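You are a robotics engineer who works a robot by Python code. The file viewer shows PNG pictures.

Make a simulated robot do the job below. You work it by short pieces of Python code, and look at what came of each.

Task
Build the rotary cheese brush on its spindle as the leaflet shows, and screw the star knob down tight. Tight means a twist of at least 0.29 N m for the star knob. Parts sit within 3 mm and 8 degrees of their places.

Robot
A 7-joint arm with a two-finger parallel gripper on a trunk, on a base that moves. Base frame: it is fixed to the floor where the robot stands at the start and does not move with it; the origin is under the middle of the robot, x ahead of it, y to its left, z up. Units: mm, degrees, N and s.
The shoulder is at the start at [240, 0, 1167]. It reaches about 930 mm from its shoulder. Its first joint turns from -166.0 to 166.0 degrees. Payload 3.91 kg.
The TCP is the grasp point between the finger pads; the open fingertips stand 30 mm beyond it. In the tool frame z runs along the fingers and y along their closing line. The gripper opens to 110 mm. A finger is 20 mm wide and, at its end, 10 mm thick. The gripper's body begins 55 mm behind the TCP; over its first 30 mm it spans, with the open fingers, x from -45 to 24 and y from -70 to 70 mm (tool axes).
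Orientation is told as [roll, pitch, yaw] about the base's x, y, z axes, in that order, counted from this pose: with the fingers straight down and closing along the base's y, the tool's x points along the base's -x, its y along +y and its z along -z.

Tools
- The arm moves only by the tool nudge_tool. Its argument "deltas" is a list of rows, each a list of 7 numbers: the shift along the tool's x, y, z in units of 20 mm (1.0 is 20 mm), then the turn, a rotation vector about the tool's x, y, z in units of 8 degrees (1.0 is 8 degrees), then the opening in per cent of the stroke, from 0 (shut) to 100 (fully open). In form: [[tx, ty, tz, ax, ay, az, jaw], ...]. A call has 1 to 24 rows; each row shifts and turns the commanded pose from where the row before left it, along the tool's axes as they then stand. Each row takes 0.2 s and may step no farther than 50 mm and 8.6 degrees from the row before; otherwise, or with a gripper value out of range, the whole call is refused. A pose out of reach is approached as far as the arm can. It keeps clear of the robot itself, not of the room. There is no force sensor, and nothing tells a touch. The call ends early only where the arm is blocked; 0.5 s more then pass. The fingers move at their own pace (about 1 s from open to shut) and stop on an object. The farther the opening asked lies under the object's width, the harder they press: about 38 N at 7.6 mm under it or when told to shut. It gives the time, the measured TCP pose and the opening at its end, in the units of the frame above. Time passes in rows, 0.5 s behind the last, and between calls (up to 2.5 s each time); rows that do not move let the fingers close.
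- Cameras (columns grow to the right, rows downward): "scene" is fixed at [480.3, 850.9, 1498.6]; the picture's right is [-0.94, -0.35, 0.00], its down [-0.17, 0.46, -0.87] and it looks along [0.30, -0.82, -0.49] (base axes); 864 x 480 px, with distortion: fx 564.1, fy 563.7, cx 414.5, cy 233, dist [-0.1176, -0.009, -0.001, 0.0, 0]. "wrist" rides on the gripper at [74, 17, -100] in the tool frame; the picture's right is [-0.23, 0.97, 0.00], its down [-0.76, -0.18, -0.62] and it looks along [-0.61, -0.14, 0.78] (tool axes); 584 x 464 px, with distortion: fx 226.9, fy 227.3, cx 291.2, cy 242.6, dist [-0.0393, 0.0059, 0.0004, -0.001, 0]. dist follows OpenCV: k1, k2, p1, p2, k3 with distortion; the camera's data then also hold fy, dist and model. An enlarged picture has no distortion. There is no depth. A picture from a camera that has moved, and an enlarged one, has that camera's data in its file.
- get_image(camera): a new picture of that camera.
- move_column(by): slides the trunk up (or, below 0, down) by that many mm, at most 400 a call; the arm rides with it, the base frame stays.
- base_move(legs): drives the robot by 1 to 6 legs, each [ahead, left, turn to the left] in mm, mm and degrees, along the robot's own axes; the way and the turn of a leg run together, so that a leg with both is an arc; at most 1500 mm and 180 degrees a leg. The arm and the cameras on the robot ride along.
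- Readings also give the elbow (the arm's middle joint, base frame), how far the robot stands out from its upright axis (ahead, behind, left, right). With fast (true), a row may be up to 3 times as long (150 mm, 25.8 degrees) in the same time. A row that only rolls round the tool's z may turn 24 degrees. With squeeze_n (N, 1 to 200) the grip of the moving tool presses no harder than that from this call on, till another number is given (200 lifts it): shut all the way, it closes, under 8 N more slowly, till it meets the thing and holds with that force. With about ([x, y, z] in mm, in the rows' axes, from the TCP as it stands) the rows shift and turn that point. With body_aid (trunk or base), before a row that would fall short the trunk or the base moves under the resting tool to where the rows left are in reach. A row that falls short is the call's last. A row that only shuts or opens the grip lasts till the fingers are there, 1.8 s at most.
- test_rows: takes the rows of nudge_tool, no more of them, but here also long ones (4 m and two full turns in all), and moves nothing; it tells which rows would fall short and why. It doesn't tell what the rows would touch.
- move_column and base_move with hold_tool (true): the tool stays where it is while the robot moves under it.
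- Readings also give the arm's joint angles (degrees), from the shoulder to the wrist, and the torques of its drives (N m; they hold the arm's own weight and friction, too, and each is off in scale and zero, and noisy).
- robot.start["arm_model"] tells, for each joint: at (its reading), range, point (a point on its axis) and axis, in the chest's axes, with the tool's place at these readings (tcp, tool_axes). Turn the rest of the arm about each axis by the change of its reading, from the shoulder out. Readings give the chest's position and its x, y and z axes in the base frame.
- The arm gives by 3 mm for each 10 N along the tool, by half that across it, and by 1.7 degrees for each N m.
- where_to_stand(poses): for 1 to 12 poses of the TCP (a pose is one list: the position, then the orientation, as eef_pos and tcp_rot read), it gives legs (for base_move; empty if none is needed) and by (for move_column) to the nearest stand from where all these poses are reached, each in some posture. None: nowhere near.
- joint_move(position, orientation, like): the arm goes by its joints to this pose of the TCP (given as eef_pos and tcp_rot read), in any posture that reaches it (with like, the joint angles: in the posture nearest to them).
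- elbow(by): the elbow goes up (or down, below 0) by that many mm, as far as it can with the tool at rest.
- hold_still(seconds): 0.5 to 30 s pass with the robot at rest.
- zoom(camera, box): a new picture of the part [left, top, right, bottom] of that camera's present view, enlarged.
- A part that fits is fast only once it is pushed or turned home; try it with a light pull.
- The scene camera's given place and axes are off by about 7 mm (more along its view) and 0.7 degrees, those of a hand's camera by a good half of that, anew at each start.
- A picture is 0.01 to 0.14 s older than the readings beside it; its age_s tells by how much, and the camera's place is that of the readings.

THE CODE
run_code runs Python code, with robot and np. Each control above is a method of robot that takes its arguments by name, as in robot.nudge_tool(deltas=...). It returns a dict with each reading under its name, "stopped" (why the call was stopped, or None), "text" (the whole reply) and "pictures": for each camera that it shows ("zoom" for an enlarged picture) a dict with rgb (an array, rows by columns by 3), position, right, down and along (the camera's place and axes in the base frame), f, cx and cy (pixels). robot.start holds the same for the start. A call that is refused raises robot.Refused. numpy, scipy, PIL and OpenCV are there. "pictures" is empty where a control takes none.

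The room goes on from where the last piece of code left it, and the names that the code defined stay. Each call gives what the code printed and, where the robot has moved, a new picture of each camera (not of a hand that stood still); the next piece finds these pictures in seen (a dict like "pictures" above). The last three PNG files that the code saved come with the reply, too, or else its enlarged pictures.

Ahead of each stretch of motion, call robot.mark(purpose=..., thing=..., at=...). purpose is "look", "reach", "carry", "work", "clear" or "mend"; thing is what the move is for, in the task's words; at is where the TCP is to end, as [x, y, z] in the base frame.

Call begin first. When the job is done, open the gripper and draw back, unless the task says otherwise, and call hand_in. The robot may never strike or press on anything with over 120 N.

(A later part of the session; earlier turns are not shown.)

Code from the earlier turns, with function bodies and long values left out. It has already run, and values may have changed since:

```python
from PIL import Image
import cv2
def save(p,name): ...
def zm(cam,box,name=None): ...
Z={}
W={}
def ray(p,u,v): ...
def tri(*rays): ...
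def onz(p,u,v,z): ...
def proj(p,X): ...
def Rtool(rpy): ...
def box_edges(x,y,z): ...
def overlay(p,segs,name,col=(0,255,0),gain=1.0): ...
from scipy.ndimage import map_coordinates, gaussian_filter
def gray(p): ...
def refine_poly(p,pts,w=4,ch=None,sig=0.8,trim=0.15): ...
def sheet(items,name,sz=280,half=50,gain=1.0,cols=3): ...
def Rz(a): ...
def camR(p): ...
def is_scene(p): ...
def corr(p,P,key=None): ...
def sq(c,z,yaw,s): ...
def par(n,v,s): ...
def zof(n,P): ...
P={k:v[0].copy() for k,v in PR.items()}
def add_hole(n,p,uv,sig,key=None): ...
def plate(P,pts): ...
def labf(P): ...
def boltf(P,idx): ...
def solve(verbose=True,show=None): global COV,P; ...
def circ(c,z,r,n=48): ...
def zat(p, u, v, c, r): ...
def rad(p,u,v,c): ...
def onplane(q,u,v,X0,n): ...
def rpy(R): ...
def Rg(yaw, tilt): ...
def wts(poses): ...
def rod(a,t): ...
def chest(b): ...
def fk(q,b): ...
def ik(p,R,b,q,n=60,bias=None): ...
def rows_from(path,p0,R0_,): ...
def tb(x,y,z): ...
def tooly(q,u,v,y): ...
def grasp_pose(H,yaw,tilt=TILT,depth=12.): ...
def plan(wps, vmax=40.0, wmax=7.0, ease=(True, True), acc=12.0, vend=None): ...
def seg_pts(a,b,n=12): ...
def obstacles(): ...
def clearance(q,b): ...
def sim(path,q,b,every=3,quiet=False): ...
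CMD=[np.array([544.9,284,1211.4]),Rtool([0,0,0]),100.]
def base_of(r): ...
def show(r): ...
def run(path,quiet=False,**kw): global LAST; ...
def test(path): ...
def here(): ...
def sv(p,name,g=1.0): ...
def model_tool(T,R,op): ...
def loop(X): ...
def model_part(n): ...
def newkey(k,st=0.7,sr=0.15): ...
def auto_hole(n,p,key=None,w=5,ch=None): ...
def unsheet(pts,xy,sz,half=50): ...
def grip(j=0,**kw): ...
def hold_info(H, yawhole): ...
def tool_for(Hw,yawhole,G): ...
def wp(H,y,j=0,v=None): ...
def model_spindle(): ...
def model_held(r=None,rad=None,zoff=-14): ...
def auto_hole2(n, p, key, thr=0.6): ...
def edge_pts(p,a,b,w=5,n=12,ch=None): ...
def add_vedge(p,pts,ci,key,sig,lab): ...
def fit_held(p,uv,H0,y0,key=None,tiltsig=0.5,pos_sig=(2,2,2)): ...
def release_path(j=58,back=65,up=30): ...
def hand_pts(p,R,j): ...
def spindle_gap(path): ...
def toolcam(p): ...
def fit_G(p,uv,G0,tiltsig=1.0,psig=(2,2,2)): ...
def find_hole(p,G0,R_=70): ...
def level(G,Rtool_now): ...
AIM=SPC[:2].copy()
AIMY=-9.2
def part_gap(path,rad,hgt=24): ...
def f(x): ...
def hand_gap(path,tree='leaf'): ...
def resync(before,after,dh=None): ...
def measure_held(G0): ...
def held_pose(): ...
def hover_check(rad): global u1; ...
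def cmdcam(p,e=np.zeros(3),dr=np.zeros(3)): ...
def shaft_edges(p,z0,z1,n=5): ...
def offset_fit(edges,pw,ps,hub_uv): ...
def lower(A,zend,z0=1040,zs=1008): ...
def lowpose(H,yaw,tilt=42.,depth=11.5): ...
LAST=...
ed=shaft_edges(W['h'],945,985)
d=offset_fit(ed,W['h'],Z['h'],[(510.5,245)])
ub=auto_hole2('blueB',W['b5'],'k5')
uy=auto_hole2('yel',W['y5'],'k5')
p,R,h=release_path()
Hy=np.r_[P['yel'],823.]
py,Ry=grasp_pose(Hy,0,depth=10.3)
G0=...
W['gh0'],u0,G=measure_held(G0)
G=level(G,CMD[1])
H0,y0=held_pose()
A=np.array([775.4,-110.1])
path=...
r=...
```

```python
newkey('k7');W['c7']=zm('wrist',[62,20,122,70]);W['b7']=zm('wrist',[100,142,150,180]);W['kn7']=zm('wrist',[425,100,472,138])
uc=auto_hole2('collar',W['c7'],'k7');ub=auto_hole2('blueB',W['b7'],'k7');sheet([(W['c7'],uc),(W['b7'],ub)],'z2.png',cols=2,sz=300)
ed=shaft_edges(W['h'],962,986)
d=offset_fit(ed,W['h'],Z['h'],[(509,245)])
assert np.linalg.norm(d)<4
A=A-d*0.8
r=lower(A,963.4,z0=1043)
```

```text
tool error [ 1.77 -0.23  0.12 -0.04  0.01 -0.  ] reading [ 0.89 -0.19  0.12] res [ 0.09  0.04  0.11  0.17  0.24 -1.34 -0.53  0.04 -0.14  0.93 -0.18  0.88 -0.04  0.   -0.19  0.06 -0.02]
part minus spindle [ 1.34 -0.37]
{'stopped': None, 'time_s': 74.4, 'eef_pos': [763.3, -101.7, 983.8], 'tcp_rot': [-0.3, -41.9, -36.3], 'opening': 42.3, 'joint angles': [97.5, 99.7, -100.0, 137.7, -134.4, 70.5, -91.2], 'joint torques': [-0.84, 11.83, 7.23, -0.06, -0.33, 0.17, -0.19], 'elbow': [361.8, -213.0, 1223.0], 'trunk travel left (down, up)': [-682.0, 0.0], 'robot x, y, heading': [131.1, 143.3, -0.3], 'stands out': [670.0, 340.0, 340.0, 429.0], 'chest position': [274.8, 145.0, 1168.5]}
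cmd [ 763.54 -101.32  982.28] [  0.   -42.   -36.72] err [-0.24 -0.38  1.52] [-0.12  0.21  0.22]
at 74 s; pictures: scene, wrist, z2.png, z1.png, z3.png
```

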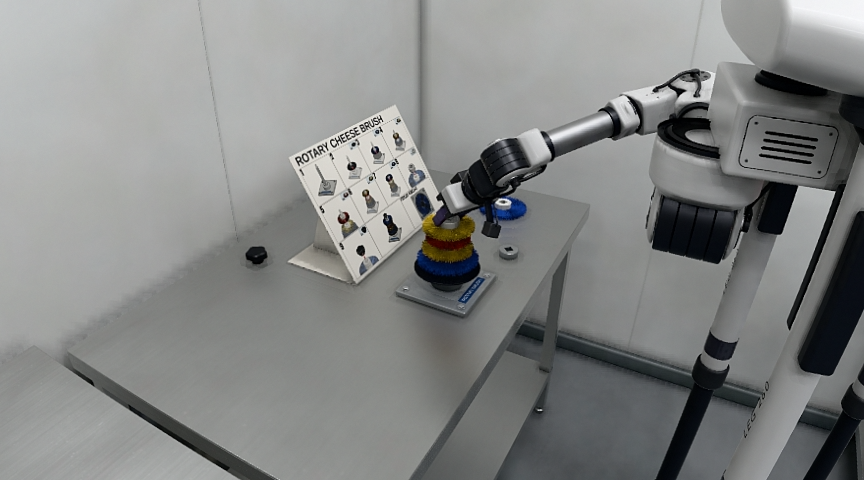

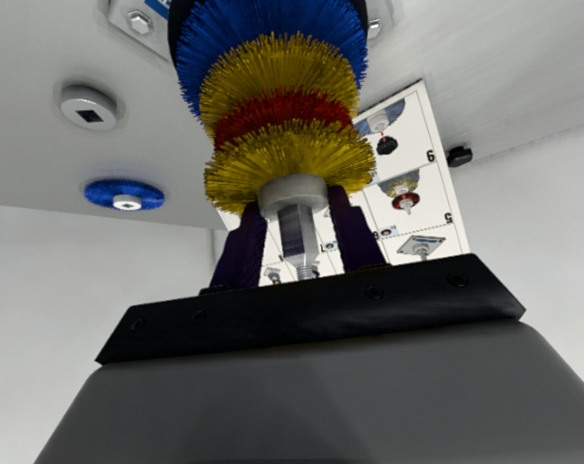

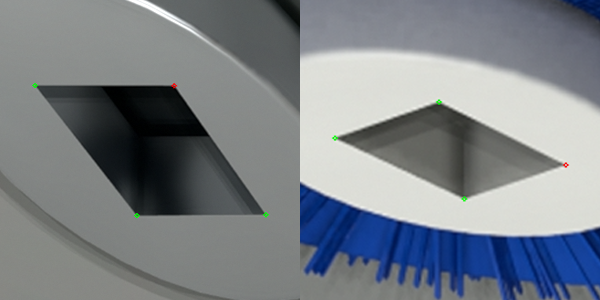

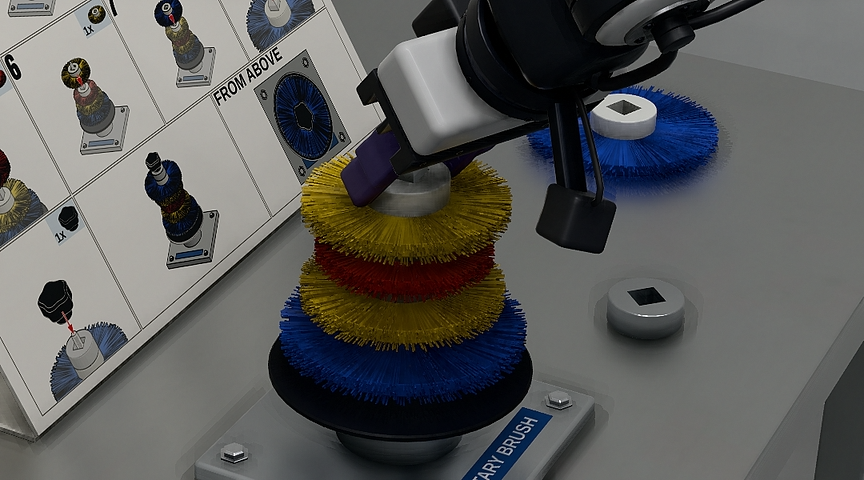

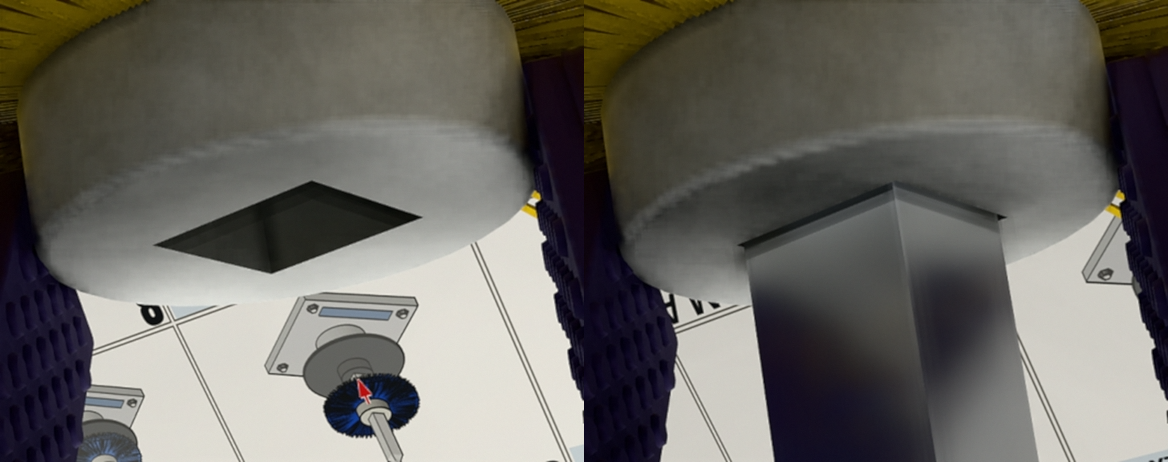

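```python
add_hole('collar',W['c7'],uc,1.2,'k7');add_hole('blueB',W['b7'],ub,1.2,'k7');solve(show=['blueB','blueB_y','collar','collar_y','zc','zr','sp','zsh','ztop'])
p,R,h=release_path()
Hb2=np.r_[P['blueB'],823.];pb,Rb=grasp_pose(Hb2,-55,depth=10.3)
path=plan([(p,R,58),(p-h*8+[0,0,28],R,58,22),(p-h*8+[0,0,75],R,58),(*grasp_pose([760,-190,1068],-41),58),(*grasp_pose([735,-380,990],-51),58),(pb+[-12,25,70],Rb,58),(pb+[-2,4,30],Rb,58,28),(pb+[0,0,9],Rb,58,18),(pb,Rb,58,9)],vmax=40)
print(len(path));sim(path,LAST['joint angles'],base_of(LAST),quiet=True);print(hand_gap(path,'spindle'),hand_gap(path))
robot.mark(purpose='clear',thing='yellow brush ring',at=[float(x) for x in p-h*8+[0,0,75]])
r=grip(58,quiet=True);print(r['opening'])
if test(path):
    robot.mark(purpose='reach',thing='blue brush ring',at=[float(x) for x in pb])
    r=run(path)
    G0=hold_info(Hb2,P['blueB_y'][0]);W['gh0'],u0,G=measure_held(G0)
    sheet([(W['gh0'],u0)],'z1.png',cols=1,sz=300)
    Z['st']=zm('scene',[405,185,495,295]);overlay(corr(Z['st'],P),model_spindle()+circ(P['sp'],P['zsh'][0]+114,22)+circ(P['sp'],P['zsh'][0]+4,69),'z2.png',gain=1.3)
```

```text
zr [822.68] +- [0.82]
zc [815.15] +- [0.85]
blueB [744.98, -506.68] +- [1.07, 1.34]
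collar [680.16, -282.57] +- [0.79, 0.97]
sp [775.34, -110.03] +- [0.61, 0.75]
zsh [849.04] +- [0.76]
ztop [1016.95] +- [0.68]
blueB_y [-30.99] +- [0.29]
collar_y [37.59] +- [0.28]
cost 25.417881153934108 [('black', 0.2), ('red', 0.1), ('yel', 0.2), ('blueA', 0.2), ('blueB', 0.1), ('collar', 0.1), ('black', 0.5), ('blueA', 0.5), ('blueB', 0.2), ('collar', 0.6), ('label', 0.3), ('label', 0.3), ('bolts', 0.6), ('bolts', 2.4), ('shaftfoot', 1.3), ('shafttop', 1.3), ('studtop', 0.6), ('tipL', 2.9), ('tipR', 3.3), ('wtipL', 5.0), ('black', 0.3), ('red', 0.3), ('yel', 0.5), ('bolt', 0.8), ('pad1', 0.7), ('blueA', 0.4), ('yel', 0.2), ('bolt', 3.7), ('bolt', 1.6), ('yel2', 0.1), ('red', 0.3), ('yel', 0.2), ('yel', 0.5), ('blueB', 0.3), ('yel', 0.3), ('collar', 0.2), ('blueB', 0.1)]
20
worst {'leaf': 249, 'spindle': 130, 'table': 142}
[35, 35, 35, 35, 35, 57, 85, 101, 117, 139, 157, 176, 196, 217, 235, 248, 255, 258, 259, 259] [208, 220, 233, 249, 252, 250, 246, 239, 230, 220, 208, 194, 178, 161, 148, 136, 123, 117, 114, 112]
63.5
test: every row is in reach
{'stopped': None, 'time_s': 79.7, 'eef_pos': [738.7, -496.7, 841.7], 'tcp_rot': [-0.3, -41.9, -54.6], 'opening': 63.5, 'joint angles': [97.3, 82.1, -106.0, 71.9, -125.5, 39.6, -129.8], 'joint torques': [-0.97, 18.36, 7.93, -0.3, -0.19, -0.63, -0.08], 'elbow': [362.2, -213.7, 1104.5], 'trunk travel left (down, up)': [-682.0, 0.0], 'robot x, y, heading': [131.1, 143.3, -0.3], 'stands out': [656.0, 340.0, 340.0, 686.0], 'chest position': [273.4, 144.2, 1164.2]}
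cmd [ 737.73 -496.33  841.69] [  0. -42. -55.] err [ 0.97 -0.37  0.01] [-0.05  0.24  0.2 ]
in-hand offset [-1.84 -0.42 -1.77  0.1  -0.12 -0.3 ] +- [0.39 0.24 0.16 0.22 0.22 0.2 ] cost 0.9
at 80 s; pictures: scene, wrist, z1.png, z2.png
```

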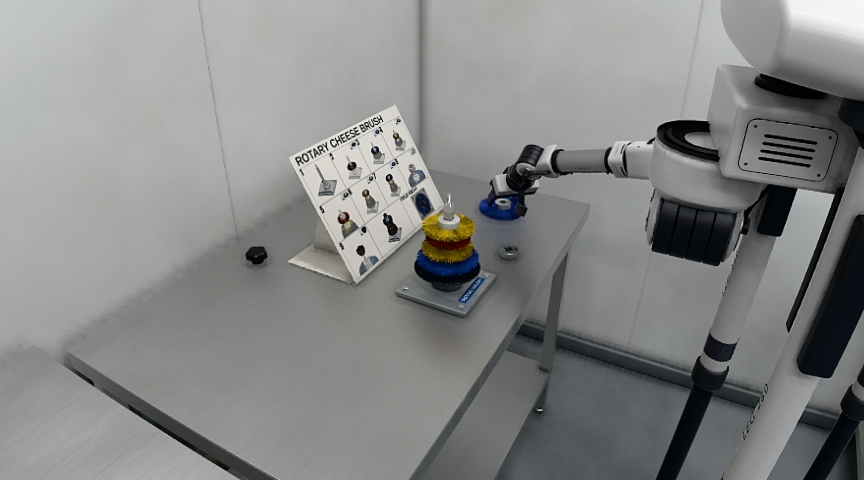

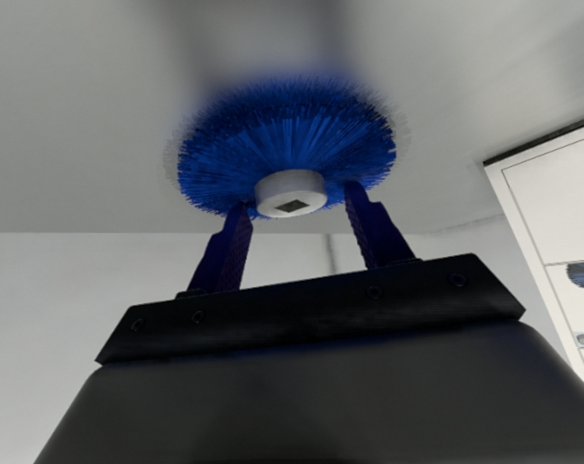

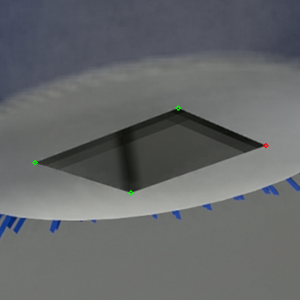

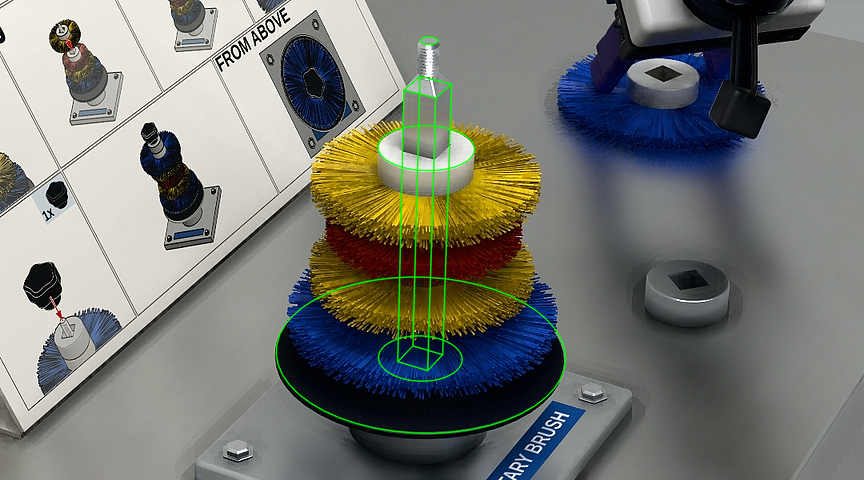

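```python
pn=CMD[0]+Rz(-31)@np.array([-1.5,-0.4,0])+[0,0,-1.2]
r=run([(pn,CMD[1],58),(pn,CMD[1],0)])
assert 40<r['opening']<45
G0=hold_info(Hb2+Rz(-31)@np.array([-1.8,-0.4,-1.7]),P['blueB_y'][0])
W['gh0'],u0,G=measure_held(G0);G=level(G,CMD[1]);H0,y0=held_pose();print(H0,y0)
A=np.array([774.6,-109.9])
path=plan([here(),wp(H0+[0,4,42],y0,0,25),wp([748,-410,975],y0+6),wp([766,-215,1070],AIMY-4),wp(np.r_[A,1050],AIMY,0,24)],vmax=40)
print(len(path));sim(path,LAST['joint angles'],base_of(LAST),quiet=True);print(part_gap(path,64),hand_gap(path,'spindle'))
print([round(hand_pts(p,R,j)[np.linalg.norm(hand_pts(p,R,j)[:,:2]-P['sp'],axis=1)<90][:,2].min(initial=9999)) for p,R,j in path])
if test(path):
    robot.mark(purpose='carry',thing='blue brush ring',at=[float(x) for x in tool_for(np.r_[AIM,988],AIMY,G)[0]])
    r=run(path);hover_check(64)
```

```text
{'stopped': None, 'time_s': 81.1, 'eef_pos': [737.0, -496.3, 842.1], 'tcp_rot': [-0.2, -41.9, -54.7], 'opening': 42.7, 'joint angles': [97.6, 82.1, -106.1, 72.1, -125.7, 39.5, -129.7], 'joint torques': [-0.69, 18.14, 7.39, -0.15, -0.39, -0.56, -0.08], 'elbow': [359.1, -212.7, 1103.7], 'trunk travel left (down, up)': [-682.0, 0.0], 'robot x, y, heading': [131.1, 143.3, -0.3], 'stands out': [645.0, 340.0, 340.0, 680.0], 'chest position': [273.4, 144.2, 1164.2]}
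cmd [ 736.24 -495.9   840.49] [  0. -42. -55.] err [ 0.76 -0.4   1.61] [-0.    0.18  0.17]
in-hand offset [-0.18  0.07  0.11  0.09 -0.05 -0.31] +- [0.4  0.24 0.16 0.22 0.22 0.2 ] cost 0.0
[ 743.12 -505.94  821.41] -31.296696827633312
18
worst {'leaf': 254, 'spindle': 183, 'table': 149}
[(333, 97), (331, 99), (326, 105), (310, 114), (285, 124), (256, 137), (225, 151), (193, 165), (161, 178), (126, 189), (90, 199), (55, 205), (30, 207), (26, 208), (22, 208), (17, 207), (11, 206), (8, 205)] [259, 257, 253, 240, 221, 200, 179, 162, 146, 126, 110, 101, 92, 71, 51, 34, 25, 22]
[9999, 9999, 9999, 9999, 9999, 9999, 9999, 9999, 9999, 9999, 1103, 1104, 1060, 1058, 1054, 1049, 1043, 1040]
test: every row is in reach
{'stopped': None, 'time_s': 85.2, 'eef_pos': [764.3, -102.8, 1068.9], 'tcp_rot': [-0.3, -41.8, -32.5], 'opening': 42.7, 'joint angles': [102.2, 106.9, -86.1, 136.8, -117.2, 67.4, -101.4], 'joint torques': [-1.2, 10.8, 6.98, -1.79, -0.81, -0.28, -0.06], 'elbow': [333.2, -196.0, 1275.7], 'trunk travel left (down, up)': [-682.0, 0.0], 'robot x, y, heading': [131.1, 143.3, -0.3], 'stands out': [671.0, 340.0, 340.0, 419.0], 'chest position': [273.3, 144.5, 1166.9]}
cmd [ 764.45 -103.18 1069.07] [ -0.  -42.  -32.9] err [-0.15  0.38 -0.17] [-0.08  0.29  0.2 ]
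in-hand offset [ 0.23 -0.14 -0.08  0.08 -0.02 -0.04] +- [0.4  0.23 0.16 0.22 0.22 0.2 ] cost 0.0
slip px 0.37571083190516674
at 85 s; pictures: scene, wrist, z1.png, z2.png
```

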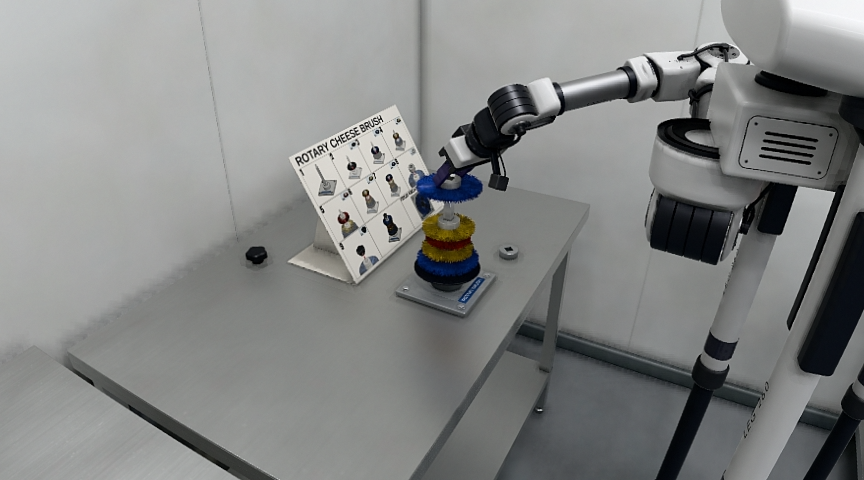

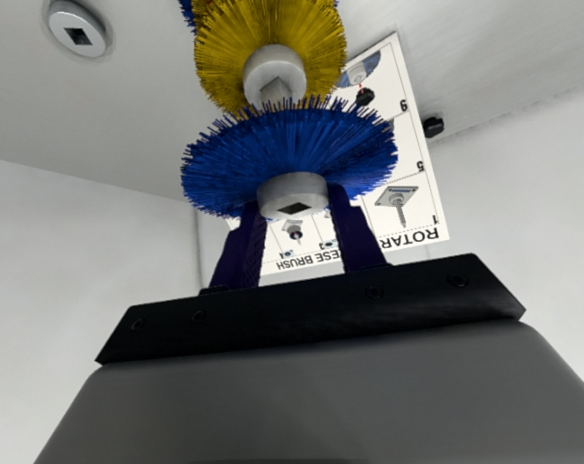

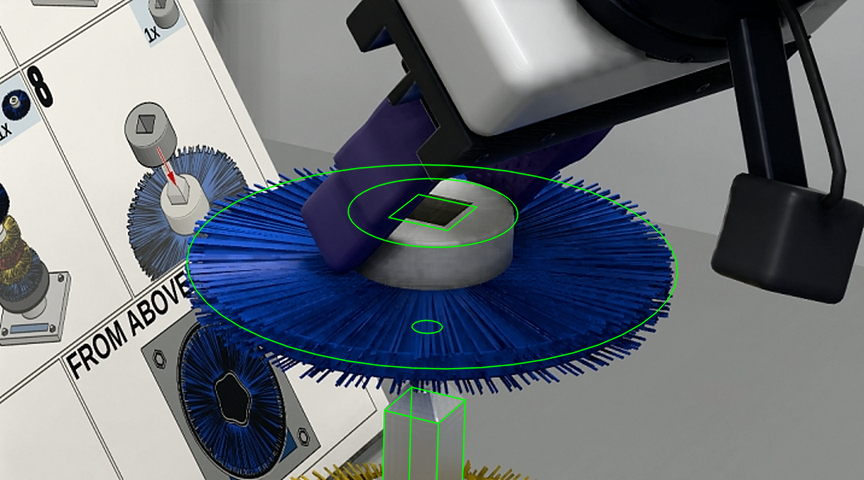

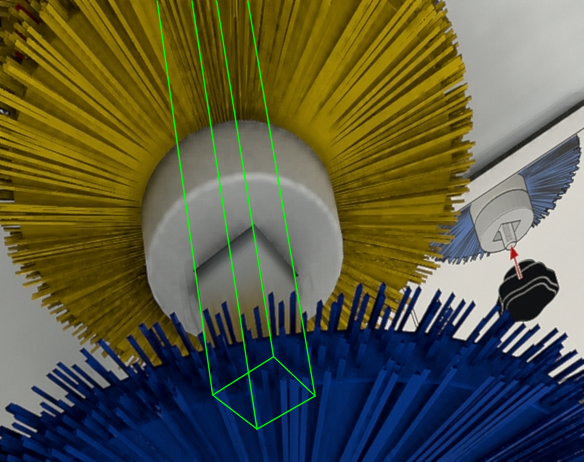

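```python
r=lower(A,987.7,z0=1040)
```

```text
{'stopped': None, 'time_s': 87.0, 'eef_pos': [764.0, -103.4, 1008.0], 'tcp_rot': [-0.1, -41.7, -32.6], 'opening': 42.7, 'joint angles': [100.1, 102.1, -96.2, 137.7, -129.2, 66.4, -96.9], 'joint torques': [-0.55, 12.41, 7.38, -0.16, -0.71, 0.01, -0.14], 'elbow': [344.8, -208.8, 1240.2], 'trunk travel left (down, up)': [-682.0, 0.0], 'robot x, y, heading': [131.1, 143.3, -0.3], 'stands out': [670.0, 340.0, 340.0, 426.0], 'chest position': [273.4, 144.5, 1166.9]}
cmd [ 764.45 -103.18 1006.77] [  0.  -42.  -32.9] err [-0.45 -0.22  1.23] [0.1  0.29 0.24]
at 87 s; pictures: scene, wrist, z1.png, z3.png
```

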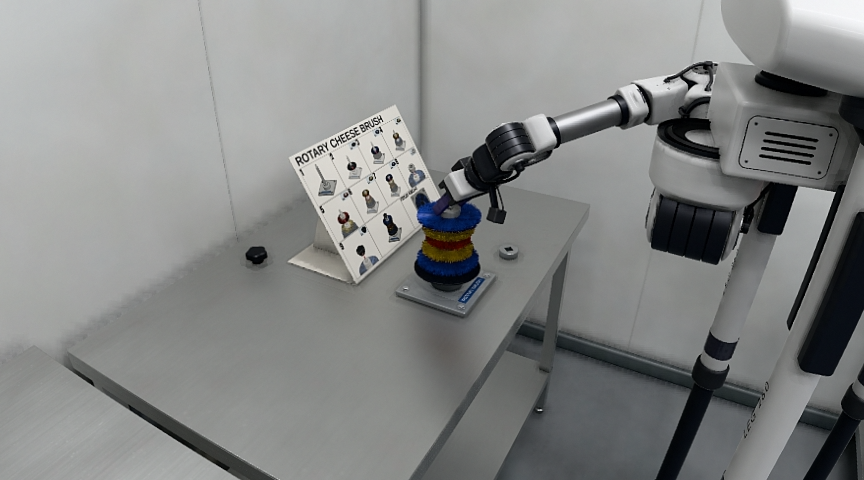

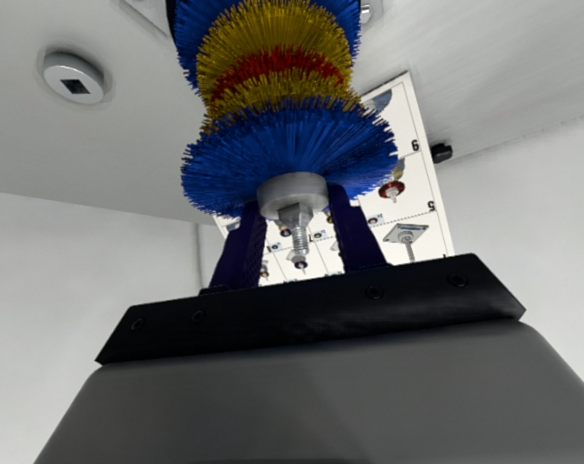

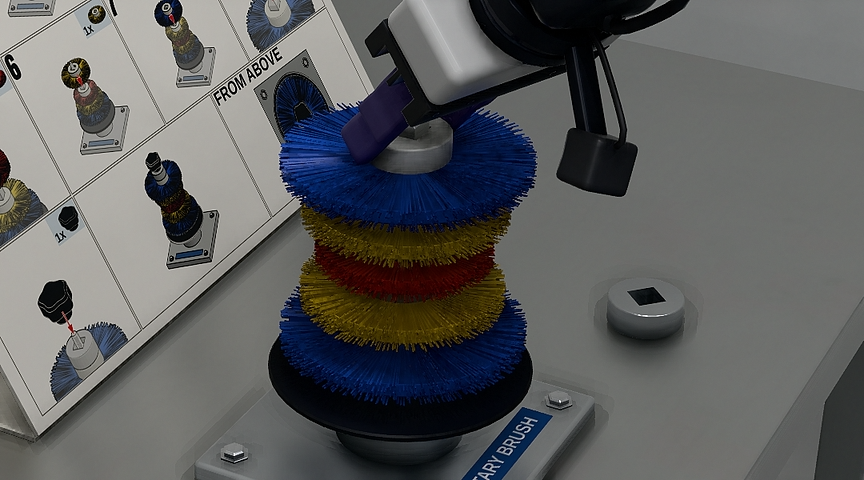

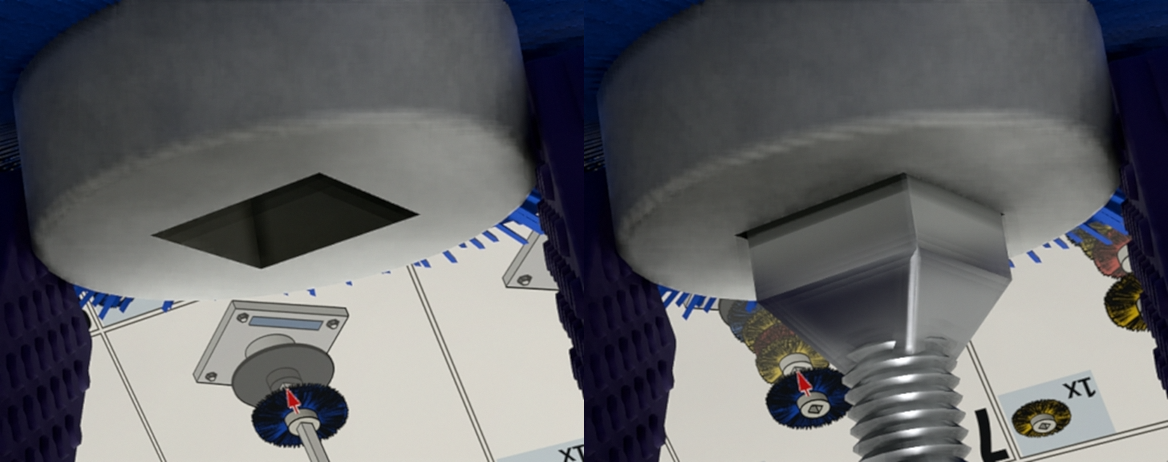

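```python
p,R,h=release_path()
Hc=np.r_[P['collar'],815.5];pc,Rc=grasp_pose(Hc,-53,depth=12)
path=plan([(p,R,58),(p-h*8+[0,0,24],R,58,22),(p-h*10+[0,0,55],R,58),(*grasp_pose([735,-190,1052],-40),58),(*grasp_pose([686,-275,965],-50),58),(pc+[-3,0,60],Rc,58),(pc+[0,0,28],Rc,58,28),(pc+[0,0,9],Rc,58,18),(pc,Rc,58,9)],vmax=38)
print(len(path));sim(path,LAST['joint angles'],base_of(LAST),quiet=True);print(hand_gap(path,'spindle'))
def stack_gap(path):
    out=[]
    for p,R,j in path:
        X=hand_pts(p,R,j);rr=np.linalg.norm(X[:,:2]-P['sp'],axis=1)-69;zz=X[:,2]-976
        out.append(round(np.maximum(rr,zz).min()))
    return out
print(stack_gap(path))
robot.mark(purpose='clear',thing='blue brush ring',at=[float(x) for x in p-h*10+[0,0,55]])
r=grip(58,quiet=True);print(r['opening'])
if test(path):
    robot.mark(purpose='reach',thing='collar',at=[float(x) for x in pc])
    r=run(path)
    G0=hold_info(Hc,P['collar_y'][0]);W['gh0'],u0,G=measure_held(G0)
    sheet([(W['gh0'],u0)],'z1.png',cols=1,sz=300)
    Z['st']=zm('scene',[405,185,495,295]);overlay(corr(Z['st'],P),model_spindle()+circ(P['sp'],P['zsh'][0]+138,22)+circ(P['sp'],P['zsh'][0]+4,69),'z2.png',gain=1.3)
```

```text
16
worst {'leaf': 337, 'spindle': 144, 'table': 133}
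[35, 35, 38, 20, 31, 63, 89, 99, 111, 118, 122, 123, 121, 120, 120, 120]
[9, 27, 54, 62, 64, 62, 45, 44, 42, 49, 52, 53, 51, 51, 51, 51]
63.8
test: every row is in reach
{'stopped': None, 'time_s': 91.3, 'eef_pos': [672.2, -273.4, 834.4], 'tcp_rot': [0.0, -41.9, -53.1], 'opening': 63.8, 'joint angles': [114.7, 84.4, -116.2, 121.0, -153.8, 58.6, -96.2], 'joint torques': [-1.11, 12.69, 7.59, 1.42, -0.6, 0.08, -0.09], 'elbow': [254.8, -192.7, 1112.7], 'trunk travel left (down, up)': [-682.0, 0.0], 'robot x, y, heading': [131.1, 143.3, -0.3], 'stands out': [589.0, 340.0, 340.0, 463.0], 'chest position': [274.0, 144.9, 1165.4]}
cmd [ 672.55 -272.47  832.49] [  0. -42. -53.] err [-0.35 -0.93  1.91] [ 0.08  0.06 -0.1 ]
in-hand offset [-0.08  0.23 -1.23 -0.03  0.04 -0.08] +- [0.06 0.46 0.15 0.22 0.22 0.2 ] cost 0.2
at 91 s; pictures: scene, wrist, z1.png, z2.png
```

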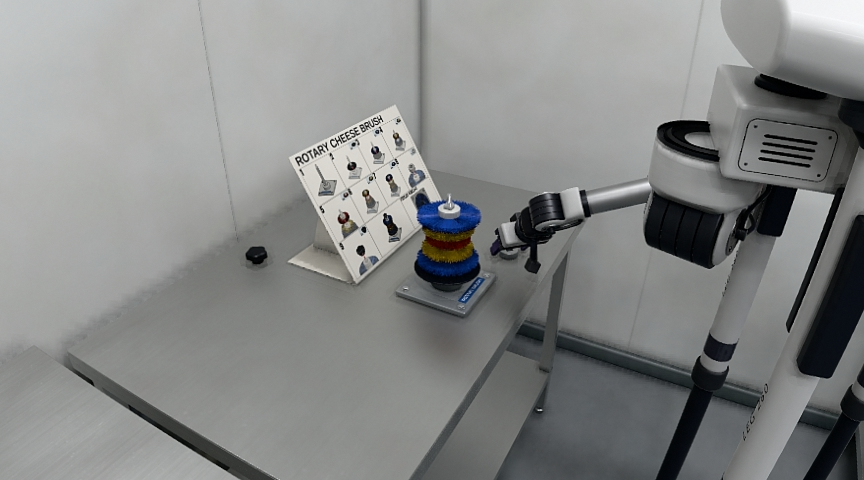

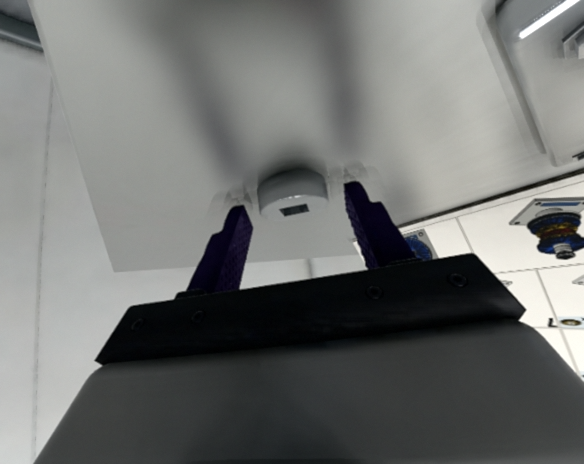

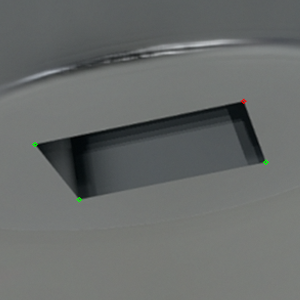

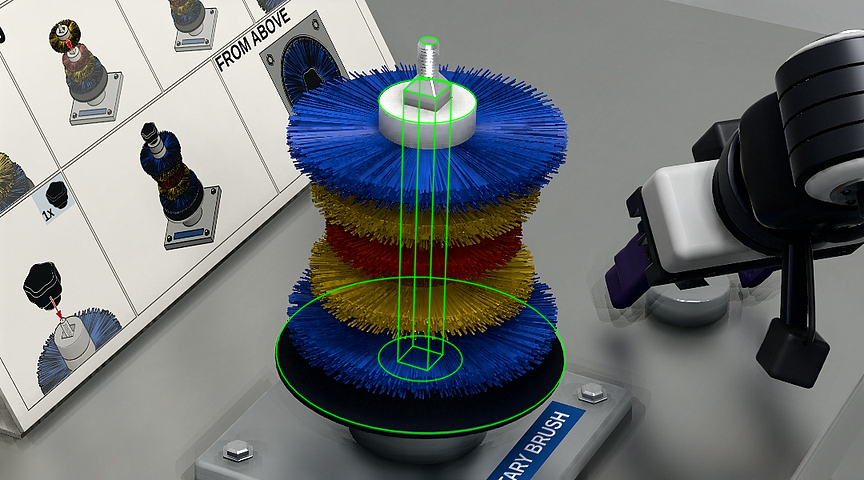

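```python
r=grip(0)
assert 40<r['opening']<45
W['gh0'],u0,G=measure_held(G0);G=level(G,CMD[1]);H0,y0=held_pose();print(H0,y0)
A=np.array([774.8,-109.9]);AIMY=80.8
path=plan([here(),wp(H0+[0,0,45],y0,0,25),wp([688,-272,965],y0+12),wp([735,-185,1056],AIMY-10),wp(np.r_[A,1042],AIMY,0,22)],vmax=38)
print(len(path));sim(path,LAST['joint angles'],base_of(LAST),quiet=True);print(part_gap(path,22,16),hand_gap(path,'spindle'),stack_gap(path))
if test(path):
    robot.mark(purpose='carry',thing='collar',at=[float(x) for x in tool_for(np.r_[AIM,1004],AIMY,G)[0]])
    r=run(path);hover_check(None)
    W['h']=zm('wrist',[225,70,350,235]);overlay(corr(W['h'],P),model_spindle(),'z2.png')
```

```text
{'stopped': None, 'time_s': 92.5, 'eef_pos': [672.4, -273.3, 834.5], 'tcp_rot': [0.1, -42.0, -53.2], 'opening': 42.9, 'joint angles': [114.7, 84.4, -116.2, 121.0, -153.8, 58.5, -96.2], 'joint torques': [-0.5, 13.07, 7.27, 1.38, -0.64, -0.03, -0.13], 'elbow': [254.8, -192.7, 1112.7], 'trunk travel left (down, up)': [-682.0, 0.0], 'robot x, y, heading': [131.1, 143.3, -0.3], 'stands out': [581.0, 340.0, 340.0, 457.0], 'chest position': [274.0, 144.9, 1165.4]}
cmd [ 672.55 -272.47  832.49] [  0. -42. -53.] err [-0.15 -0.83  2.01] [ 0.04 -0.06 -0.13]
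in-hand offset [-0.17  0.2  -1.32 -0.04  0.2  -0.04] +- [0.06 0.46 0.15 0.22 0.22 0.2 ] cost 0.3
[ 679.91 -282.52  814.18] 37.54852636600416
15
worst {'leaf': 340, 'spindle': 176, 'table': 141}
[(175, 214), (175, 215), (175, 219), (173, 227), (169, 239), (162, 254), (145, 265), (121, 271), (92, 274), (65, 271), (44, 265), (23, 259), (16, 251), (11, 244), (8, 241)] [120, 120, 120, 122, 122, 122, 118, 115, 101, 78, 58, 40, 24, 17, 14] [51, 51, 51, 52, 53, 53, 63, 59, 61, 69, 69, 68, 64, 58, 55]
test: would fall short: row 6, 7, 8, 9 (row 6: the arm would meet the robot's body; short by 6.0 mm and 1.0 degrees; another posture of the arm reaches the last pose; with body_aid the robot looks for a place from which the rows are in reach)
at 93 s; pictures: scene, wrist, 204_zoom.png
```

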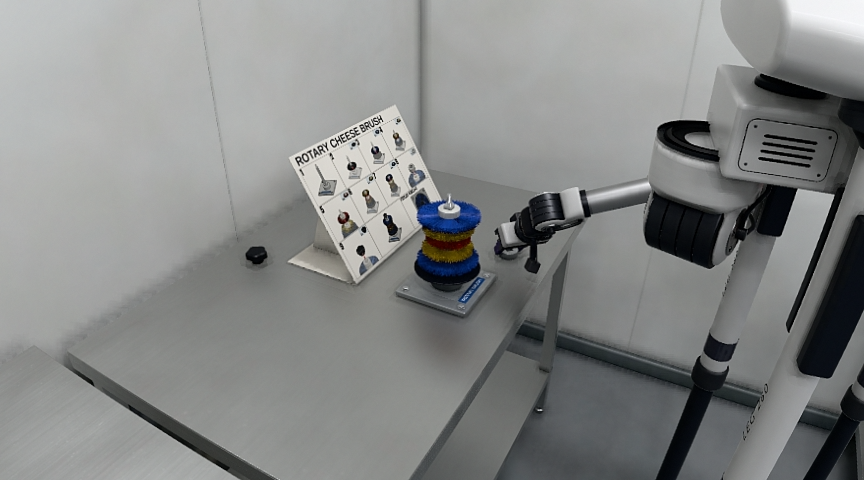

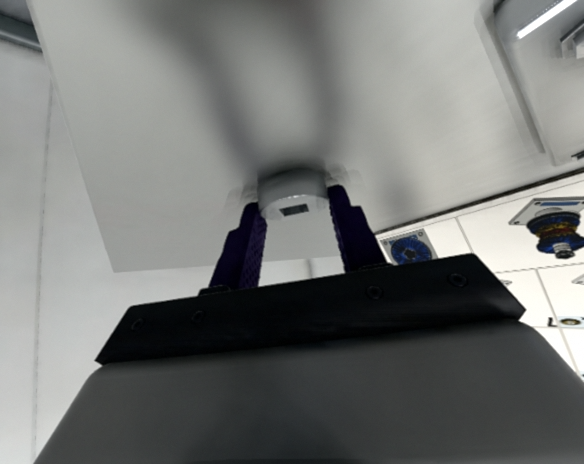

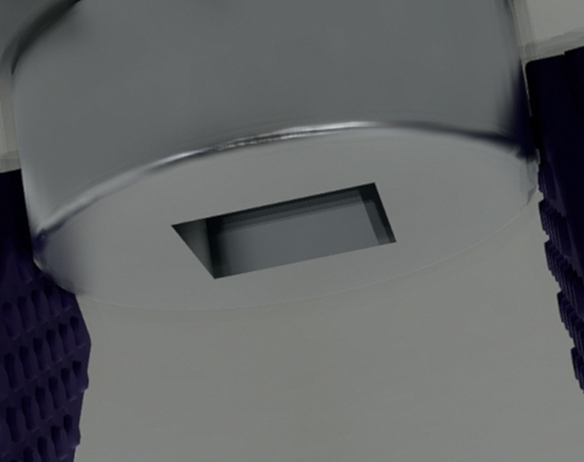

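```python
ok=False
for vx in (735,760,780):
    path=plan([here(),wp(H0+[5,0,40],y0,0,25),wp([vx,-282,960],y0+12),wp([max(vx,770),-195,1054],AIMY-12),wp(np.r_[A,1042],AIMY,0,22)],vmax=38)
    print(vx,len(path));sim(path,LAST['joint angles'],base_of(LAST),quiet=True);print(part_gap(path,22,16),hand_gap(path,'spindle'),stack_gap(path))
    if test(path): ok=True;break
if ok and min(stack_gap(path))>25:
    robot.mark(purpose='carry',thing='collar',at=[float(x) for x in tool_for(np.r_[AIM,1004],AIMY,G)[0]])
    r=run(path);hover_check(None)
    W['h']=zm('wrist',[225,70,350,235]);overlay(corr(W['h'],P),model_spindle(),'z2.png')
```

```text
735 15
worst {'leaf': 340, 'spindle': 165, 'table': 141}
[(175, 214), (174, 213), (172, 212), (166, 209), (160, 207), (155, 209), (142, 216), (120, 225), (93, 233), (66, 238), (45, 239), (23, 240), (15, 241), (10, 241), (8, 241)] [120, 118, 115, 108, 101, 97, 89, 83, 85, 79, 58, 39, 23, 16, 14] [50, 49, 45, 39, 32, 28, 56, 54, 57, 67, 67, 66, 62, 58, 55]
test: every row is in reach
{'stopped': None, 'time_s': 96.0, 'eef_pos': [762.7, -107.1, 1059.9], 'tcp_rot': [0.1, -41.7, -9.7], 'opening': 42.9, 'joint angles': [110.1, 108.5, -89.4, 134.2, -106.2, 44.7, -132.5], 'joint torques': [-0.96, 11.57, 7.46, -1.65, -0.55, -0.69, -0.06], 'elbow': [288.4, -189.6, 1283.5], 'trunk travel left (down, up)': [-682.0, 0.0], 'robot x, y, heading': [131.1, 143.3, -0.3], 'stands out': [661.0, 340.0, 340.0, 405.0], 'chest position': [274.5, 145.2, 1167.3]}
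cmd [ 762.56 -107.63 1060.31] [ -0.   -42.    -9.75] err [ 0.14  0.53 -0.41] [0.12 0.28 0.12]
in-hand offset [-0.01 -0.05 -0.05  0.04  0.2  -0.01] +- [0.06 0.46 0.15 0.22 0.22 0.2 ] cost 0.0
slip px 0.5082259011757628
at 96 s; pictures: scene, wrist, z1.png, z2.png
```

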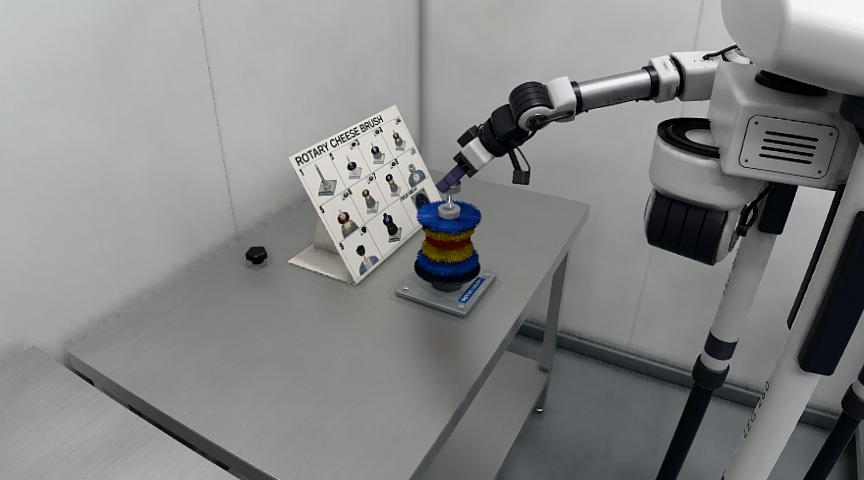

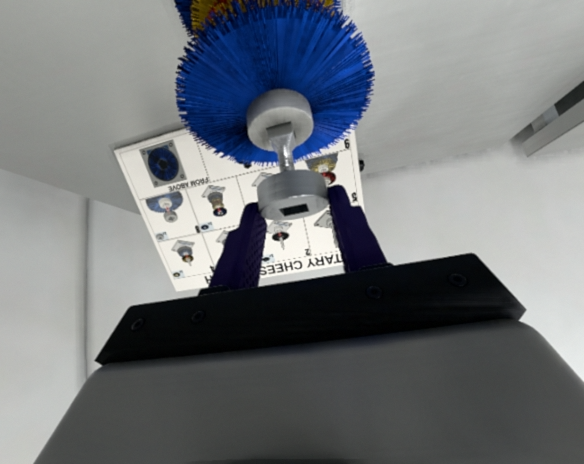

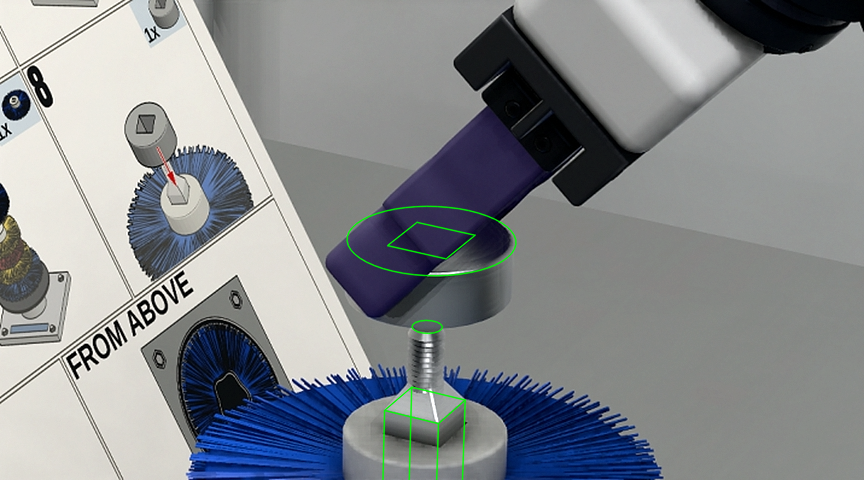

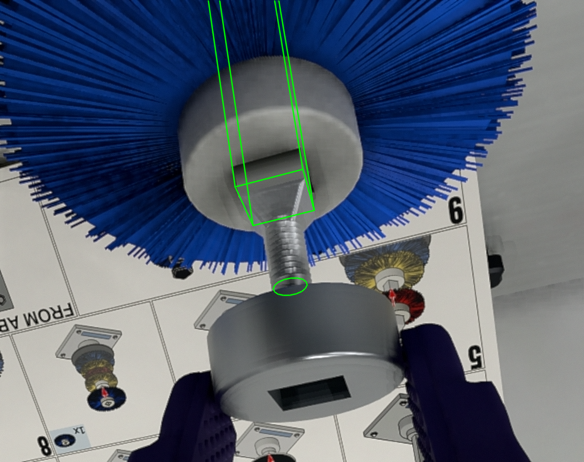

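```python
A=A+[-0.3,-0.2]
r=lower(A,1003.7,z0=1034)
```

```text
{'stopped': None, 'time_s': 97.2, 'eef_pos': [761.8, -106.8, 1023.2], 'tcp_rot': [0.1, -41.6, -9.8], 'opening': 42.9, 'joint angles': [108.8, 104.9, -94.9, 134.7, -114.6, 44.3, -129.3], 'joint torques': [-0.6, 12.28, 8.08, -0.46, -0.43, -0.66, -0.06], 'elbow': [295.6, -195.1, 1258.8], 'trunk travel left (down, up)': [-682.0, 0.0], 'robot x, y, heading': [131.1, 143.3, -0.3], 'stands out': [661.0, 340.0, 340.0, 412.0], 'chest position': [274.5, 145.2, 1167.3]}
cmd [ 762.26 -107.83 1022.01] [  0.   -42.    -9.75] err [-0.46  1.03  1.19] [0.14 0.38 0.02]
at 97 s; pictures: scene, wrist, z1.png, z3.png
```

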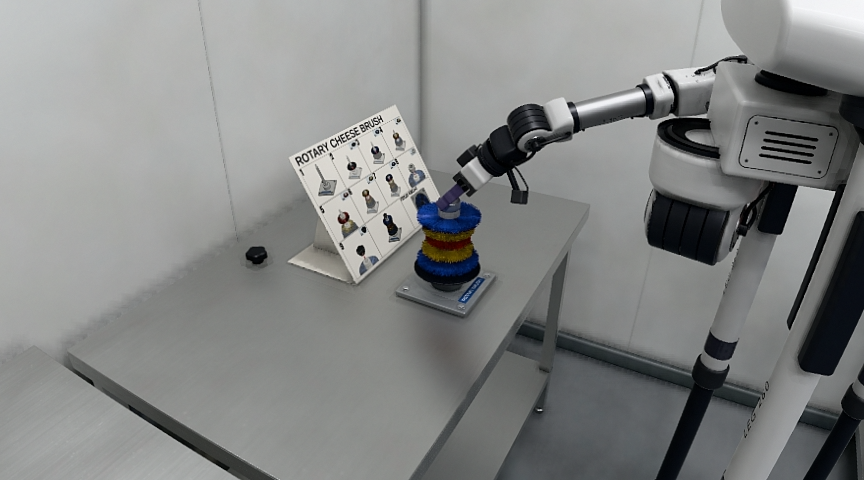

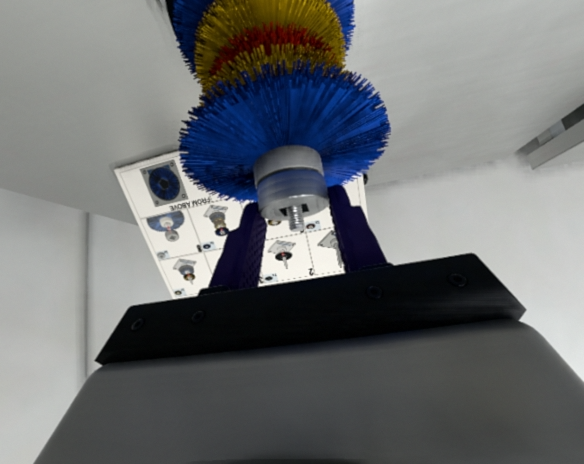

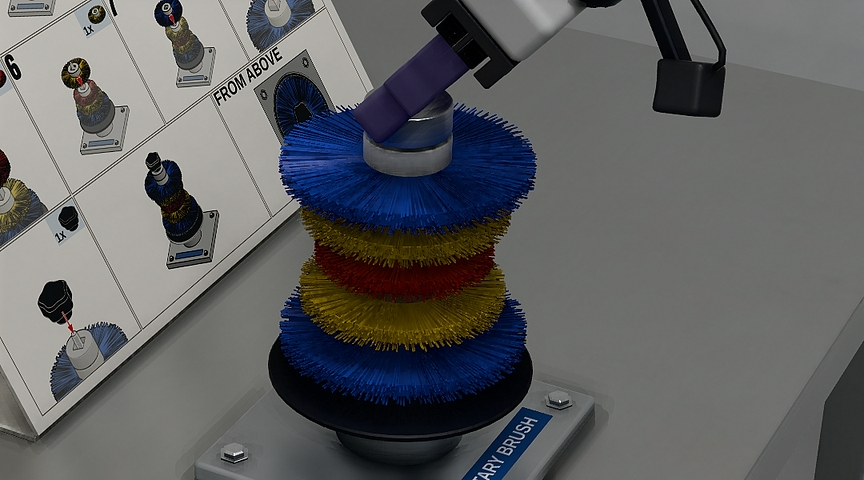

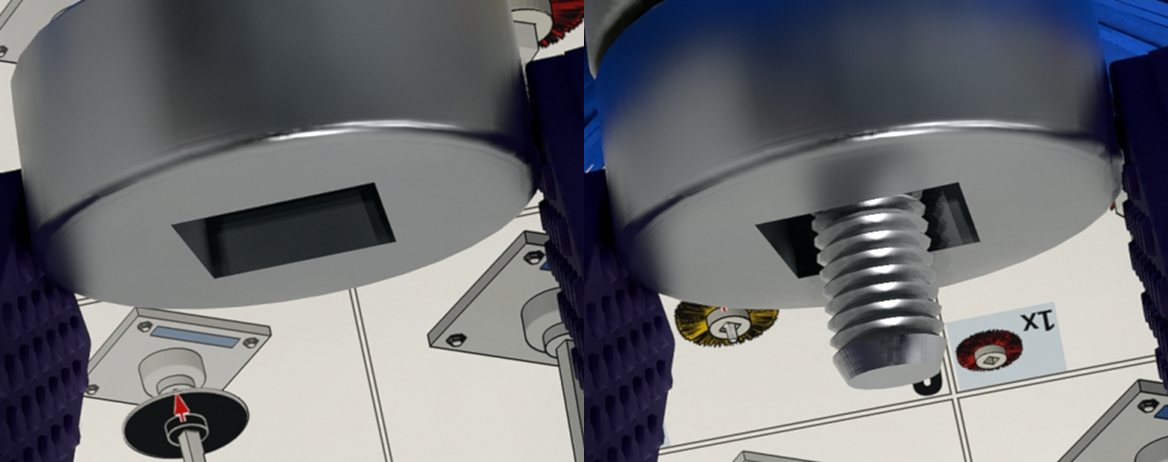

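```python
from scipy.optimize import minimize
def star(c,z,r0,a,ph,n=100):
    t=np.linspace(0,2*np.pi,n,endpoint=False);r=r0+a*np.cos(5*(t-np.radians(ph)))
    return np.stack([c[0]+r*np.cos(t),c[1]+r*np.sin(t),np.full(n,z)],1)
def knob_rings(x):
    cx,cy,ph,r0,a,z1,z2,z3,ins,rs,z0=x
    return [star((cx,cy),z0,rs,0,0),star((cx,cy),z1,rs,0,0),star((cx,cy),z1,r0,a,ph),star((cx,cy),z2,r0,a,ph),star((cx,cy),z3,r0-ins,a,ph)]
def sil(q,rings,shape,ss=2):
    m=np.zeros((shape[0]*ss,shape[1]*ss),np.uint8);U=[np.round(((proj(q,r)+0.5)*ss-0.5)*16).astype(np.int32) for r in rings]
    for u in U: cv2.fillPoly(m,[u],255,cv2.LINE_8,4)
    for a,b in [(0,1),(2,3),(3,4)]:
        if b<len(U):
            for i in range(len(U[a])): cv2.fillConvexPoly(m,np.array([U[a][i-1],U[a][i],U[b][i],U[b][i-1]]),255,cv2.LINE_8,4)
    return cv2.resize(m,shape[::-1],interpolation=cv2.INTER_AREA)/255.
views=[(corr(Z['knob'],P),Z['knob']),(corr(W['kn4'],P,'k4'),W['kn4']),(corr(W['kn6'],P,'k6'),W['kn6']),(corr(W['kn7'],P,'k7'),W['kn7'])]
X,_=tri(ray(views[0][0],398,198),ray(views[1][0],285,305),ray(views[2][0],297,335));print(X,_)
x0=np.array([X[0],X[1],46,24.5,2,X[2]-16,X[2]-2.5,X[2],2.5,14,799.])
def knob_overlay(x,name,vs=None):
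    tiles=[]
    for q,p in (vs or views):
        im=np.clip(np.asarray(p['rgb'])*2.5,0,255).astype(np.uint8).copy()
        for r in knob_rings(x): cv2.polylines(im,[np.round(proj(q,r)*16).astype(np.int32)],True,(0,255,0),1,cv2.LINE_AA,4)
        tiles.append(im[:462,:584] if im.shape[1]==584 else im[:462,110:694])
    while len(tiles)%2: tiles.append(np.zeros_like(tiles[0]))
    Image.fromarray(np.vstack([np.hstack(tiles[i:i+2]) for i in range(0,len(tiles),2)])).save(name)
knob_overlay(x0,'z1.png')
```

```text
[1214.8   -56.35  827.41] [np.float64(0.14330632231285886), np.float64(0.14424444418413254), np.float64(0.1088537671573897)]
at 97 s; pictures: z1.png
```

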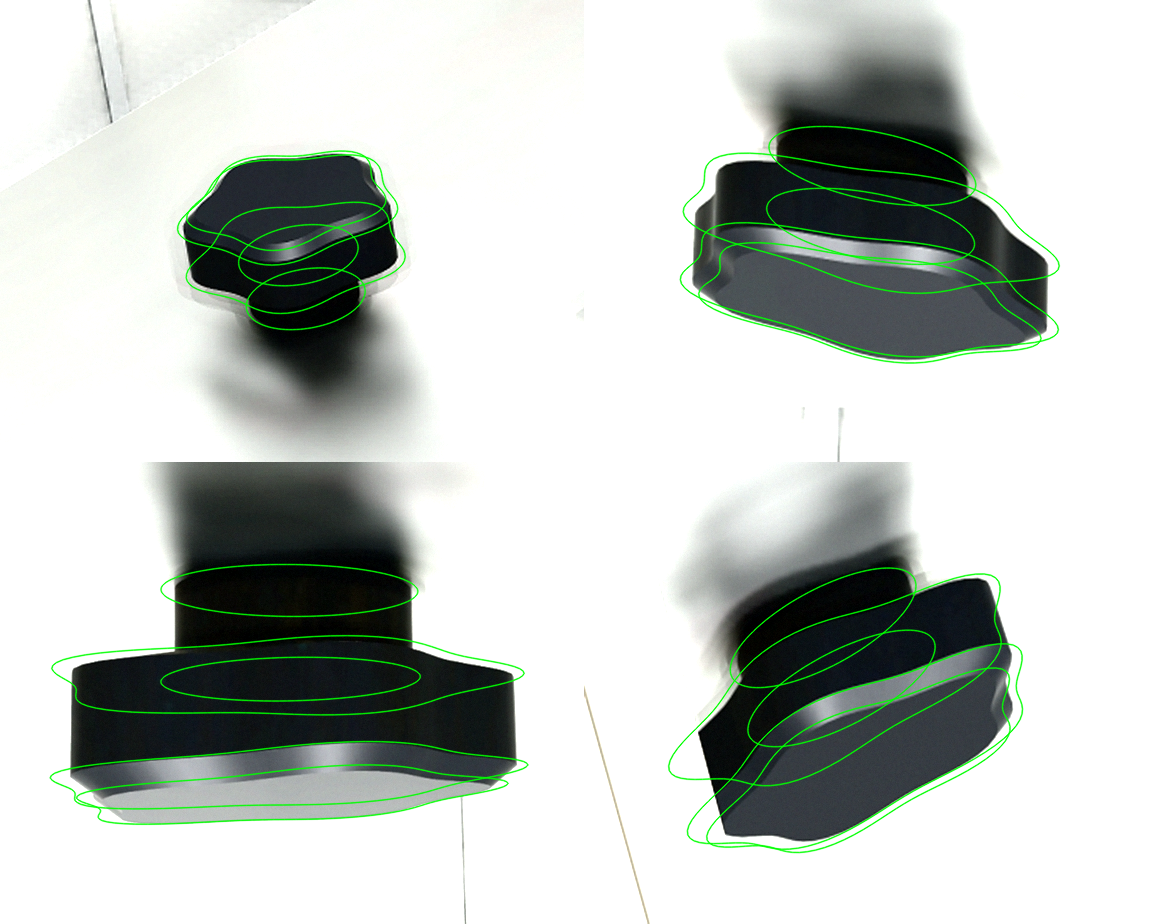

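```python
def knob_mask(p,thr): return (gaussian_filter(gray(p),0.7)<thr).astype(float)
for q,p in views: g=gray(p);print(np.percentile(g,[5,15,30,50,80]))
masks=[knob_mask(views[0][1],55),knob_mask(views[1][1],70),knob_mask(views[2][1],105)]
wts_=[np.ones(m.shape) for m in masks]
wts_[0][312:]=0;wts_[0][:,:270]=0;wts_[0][:,540:]=0;wts_[0][:130]=0
wts_[1][:158]=0;wts_[1][:180,380:]=0;wts_[1][380:]=0
wts_[2][:135]=0;wts_[2][135:195,412:]=0;wts_[2][135:185,:172]=0;wts_[2][380:]=0
def cost(y):
    x=x0.copy();x[:10]=y[:10];c=0
    for i,((q,p),m,w) in enumerate(zip(views,masks,wts_)):
        qq=dict(q);qq['cx']=q['cx']+y[10+2*i]*1;qq['cy']=q['cy']+y[11+2*i]*1
        s=sil(qq,knob_rings(x),m.shape,1);c+=(np.abs(s-m)*w).sum()*(2 if i==0 else 1)
    return c+8*(y[10:]**2).sum()
y=np.r_[x0[:10],np.zeros(6)];y[3]=23;y[4]=2;y[9]=13;y[5]+=0.7
s=minimize(cost,y,method='Powell',options=dict(maxfev=3500,xtol=0.02,ftol=1e-3));print(s.x,s.fun)
KN=x0.copy();KN[:10]=s.x[:10];knob_overlay(KN,'z1.png')
```

```text
[ 16.    90.67 100.   102.67 107.33]
[  8.    28.67  79.67 129.33 138.  ]
[  3.     8.    25.   123.67 149.  ]
[  5.33  23.33  79.33 134.   144.  ]
[1215.19  -56.43   46.28   22.87    1.98  811.62  824.38  827.5     2.92   14.25   -0.08   -0.23   -1.59    0.26    0.15    1.1 ] 4411.167597670681
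at 97 s; pictures: z1.png
```

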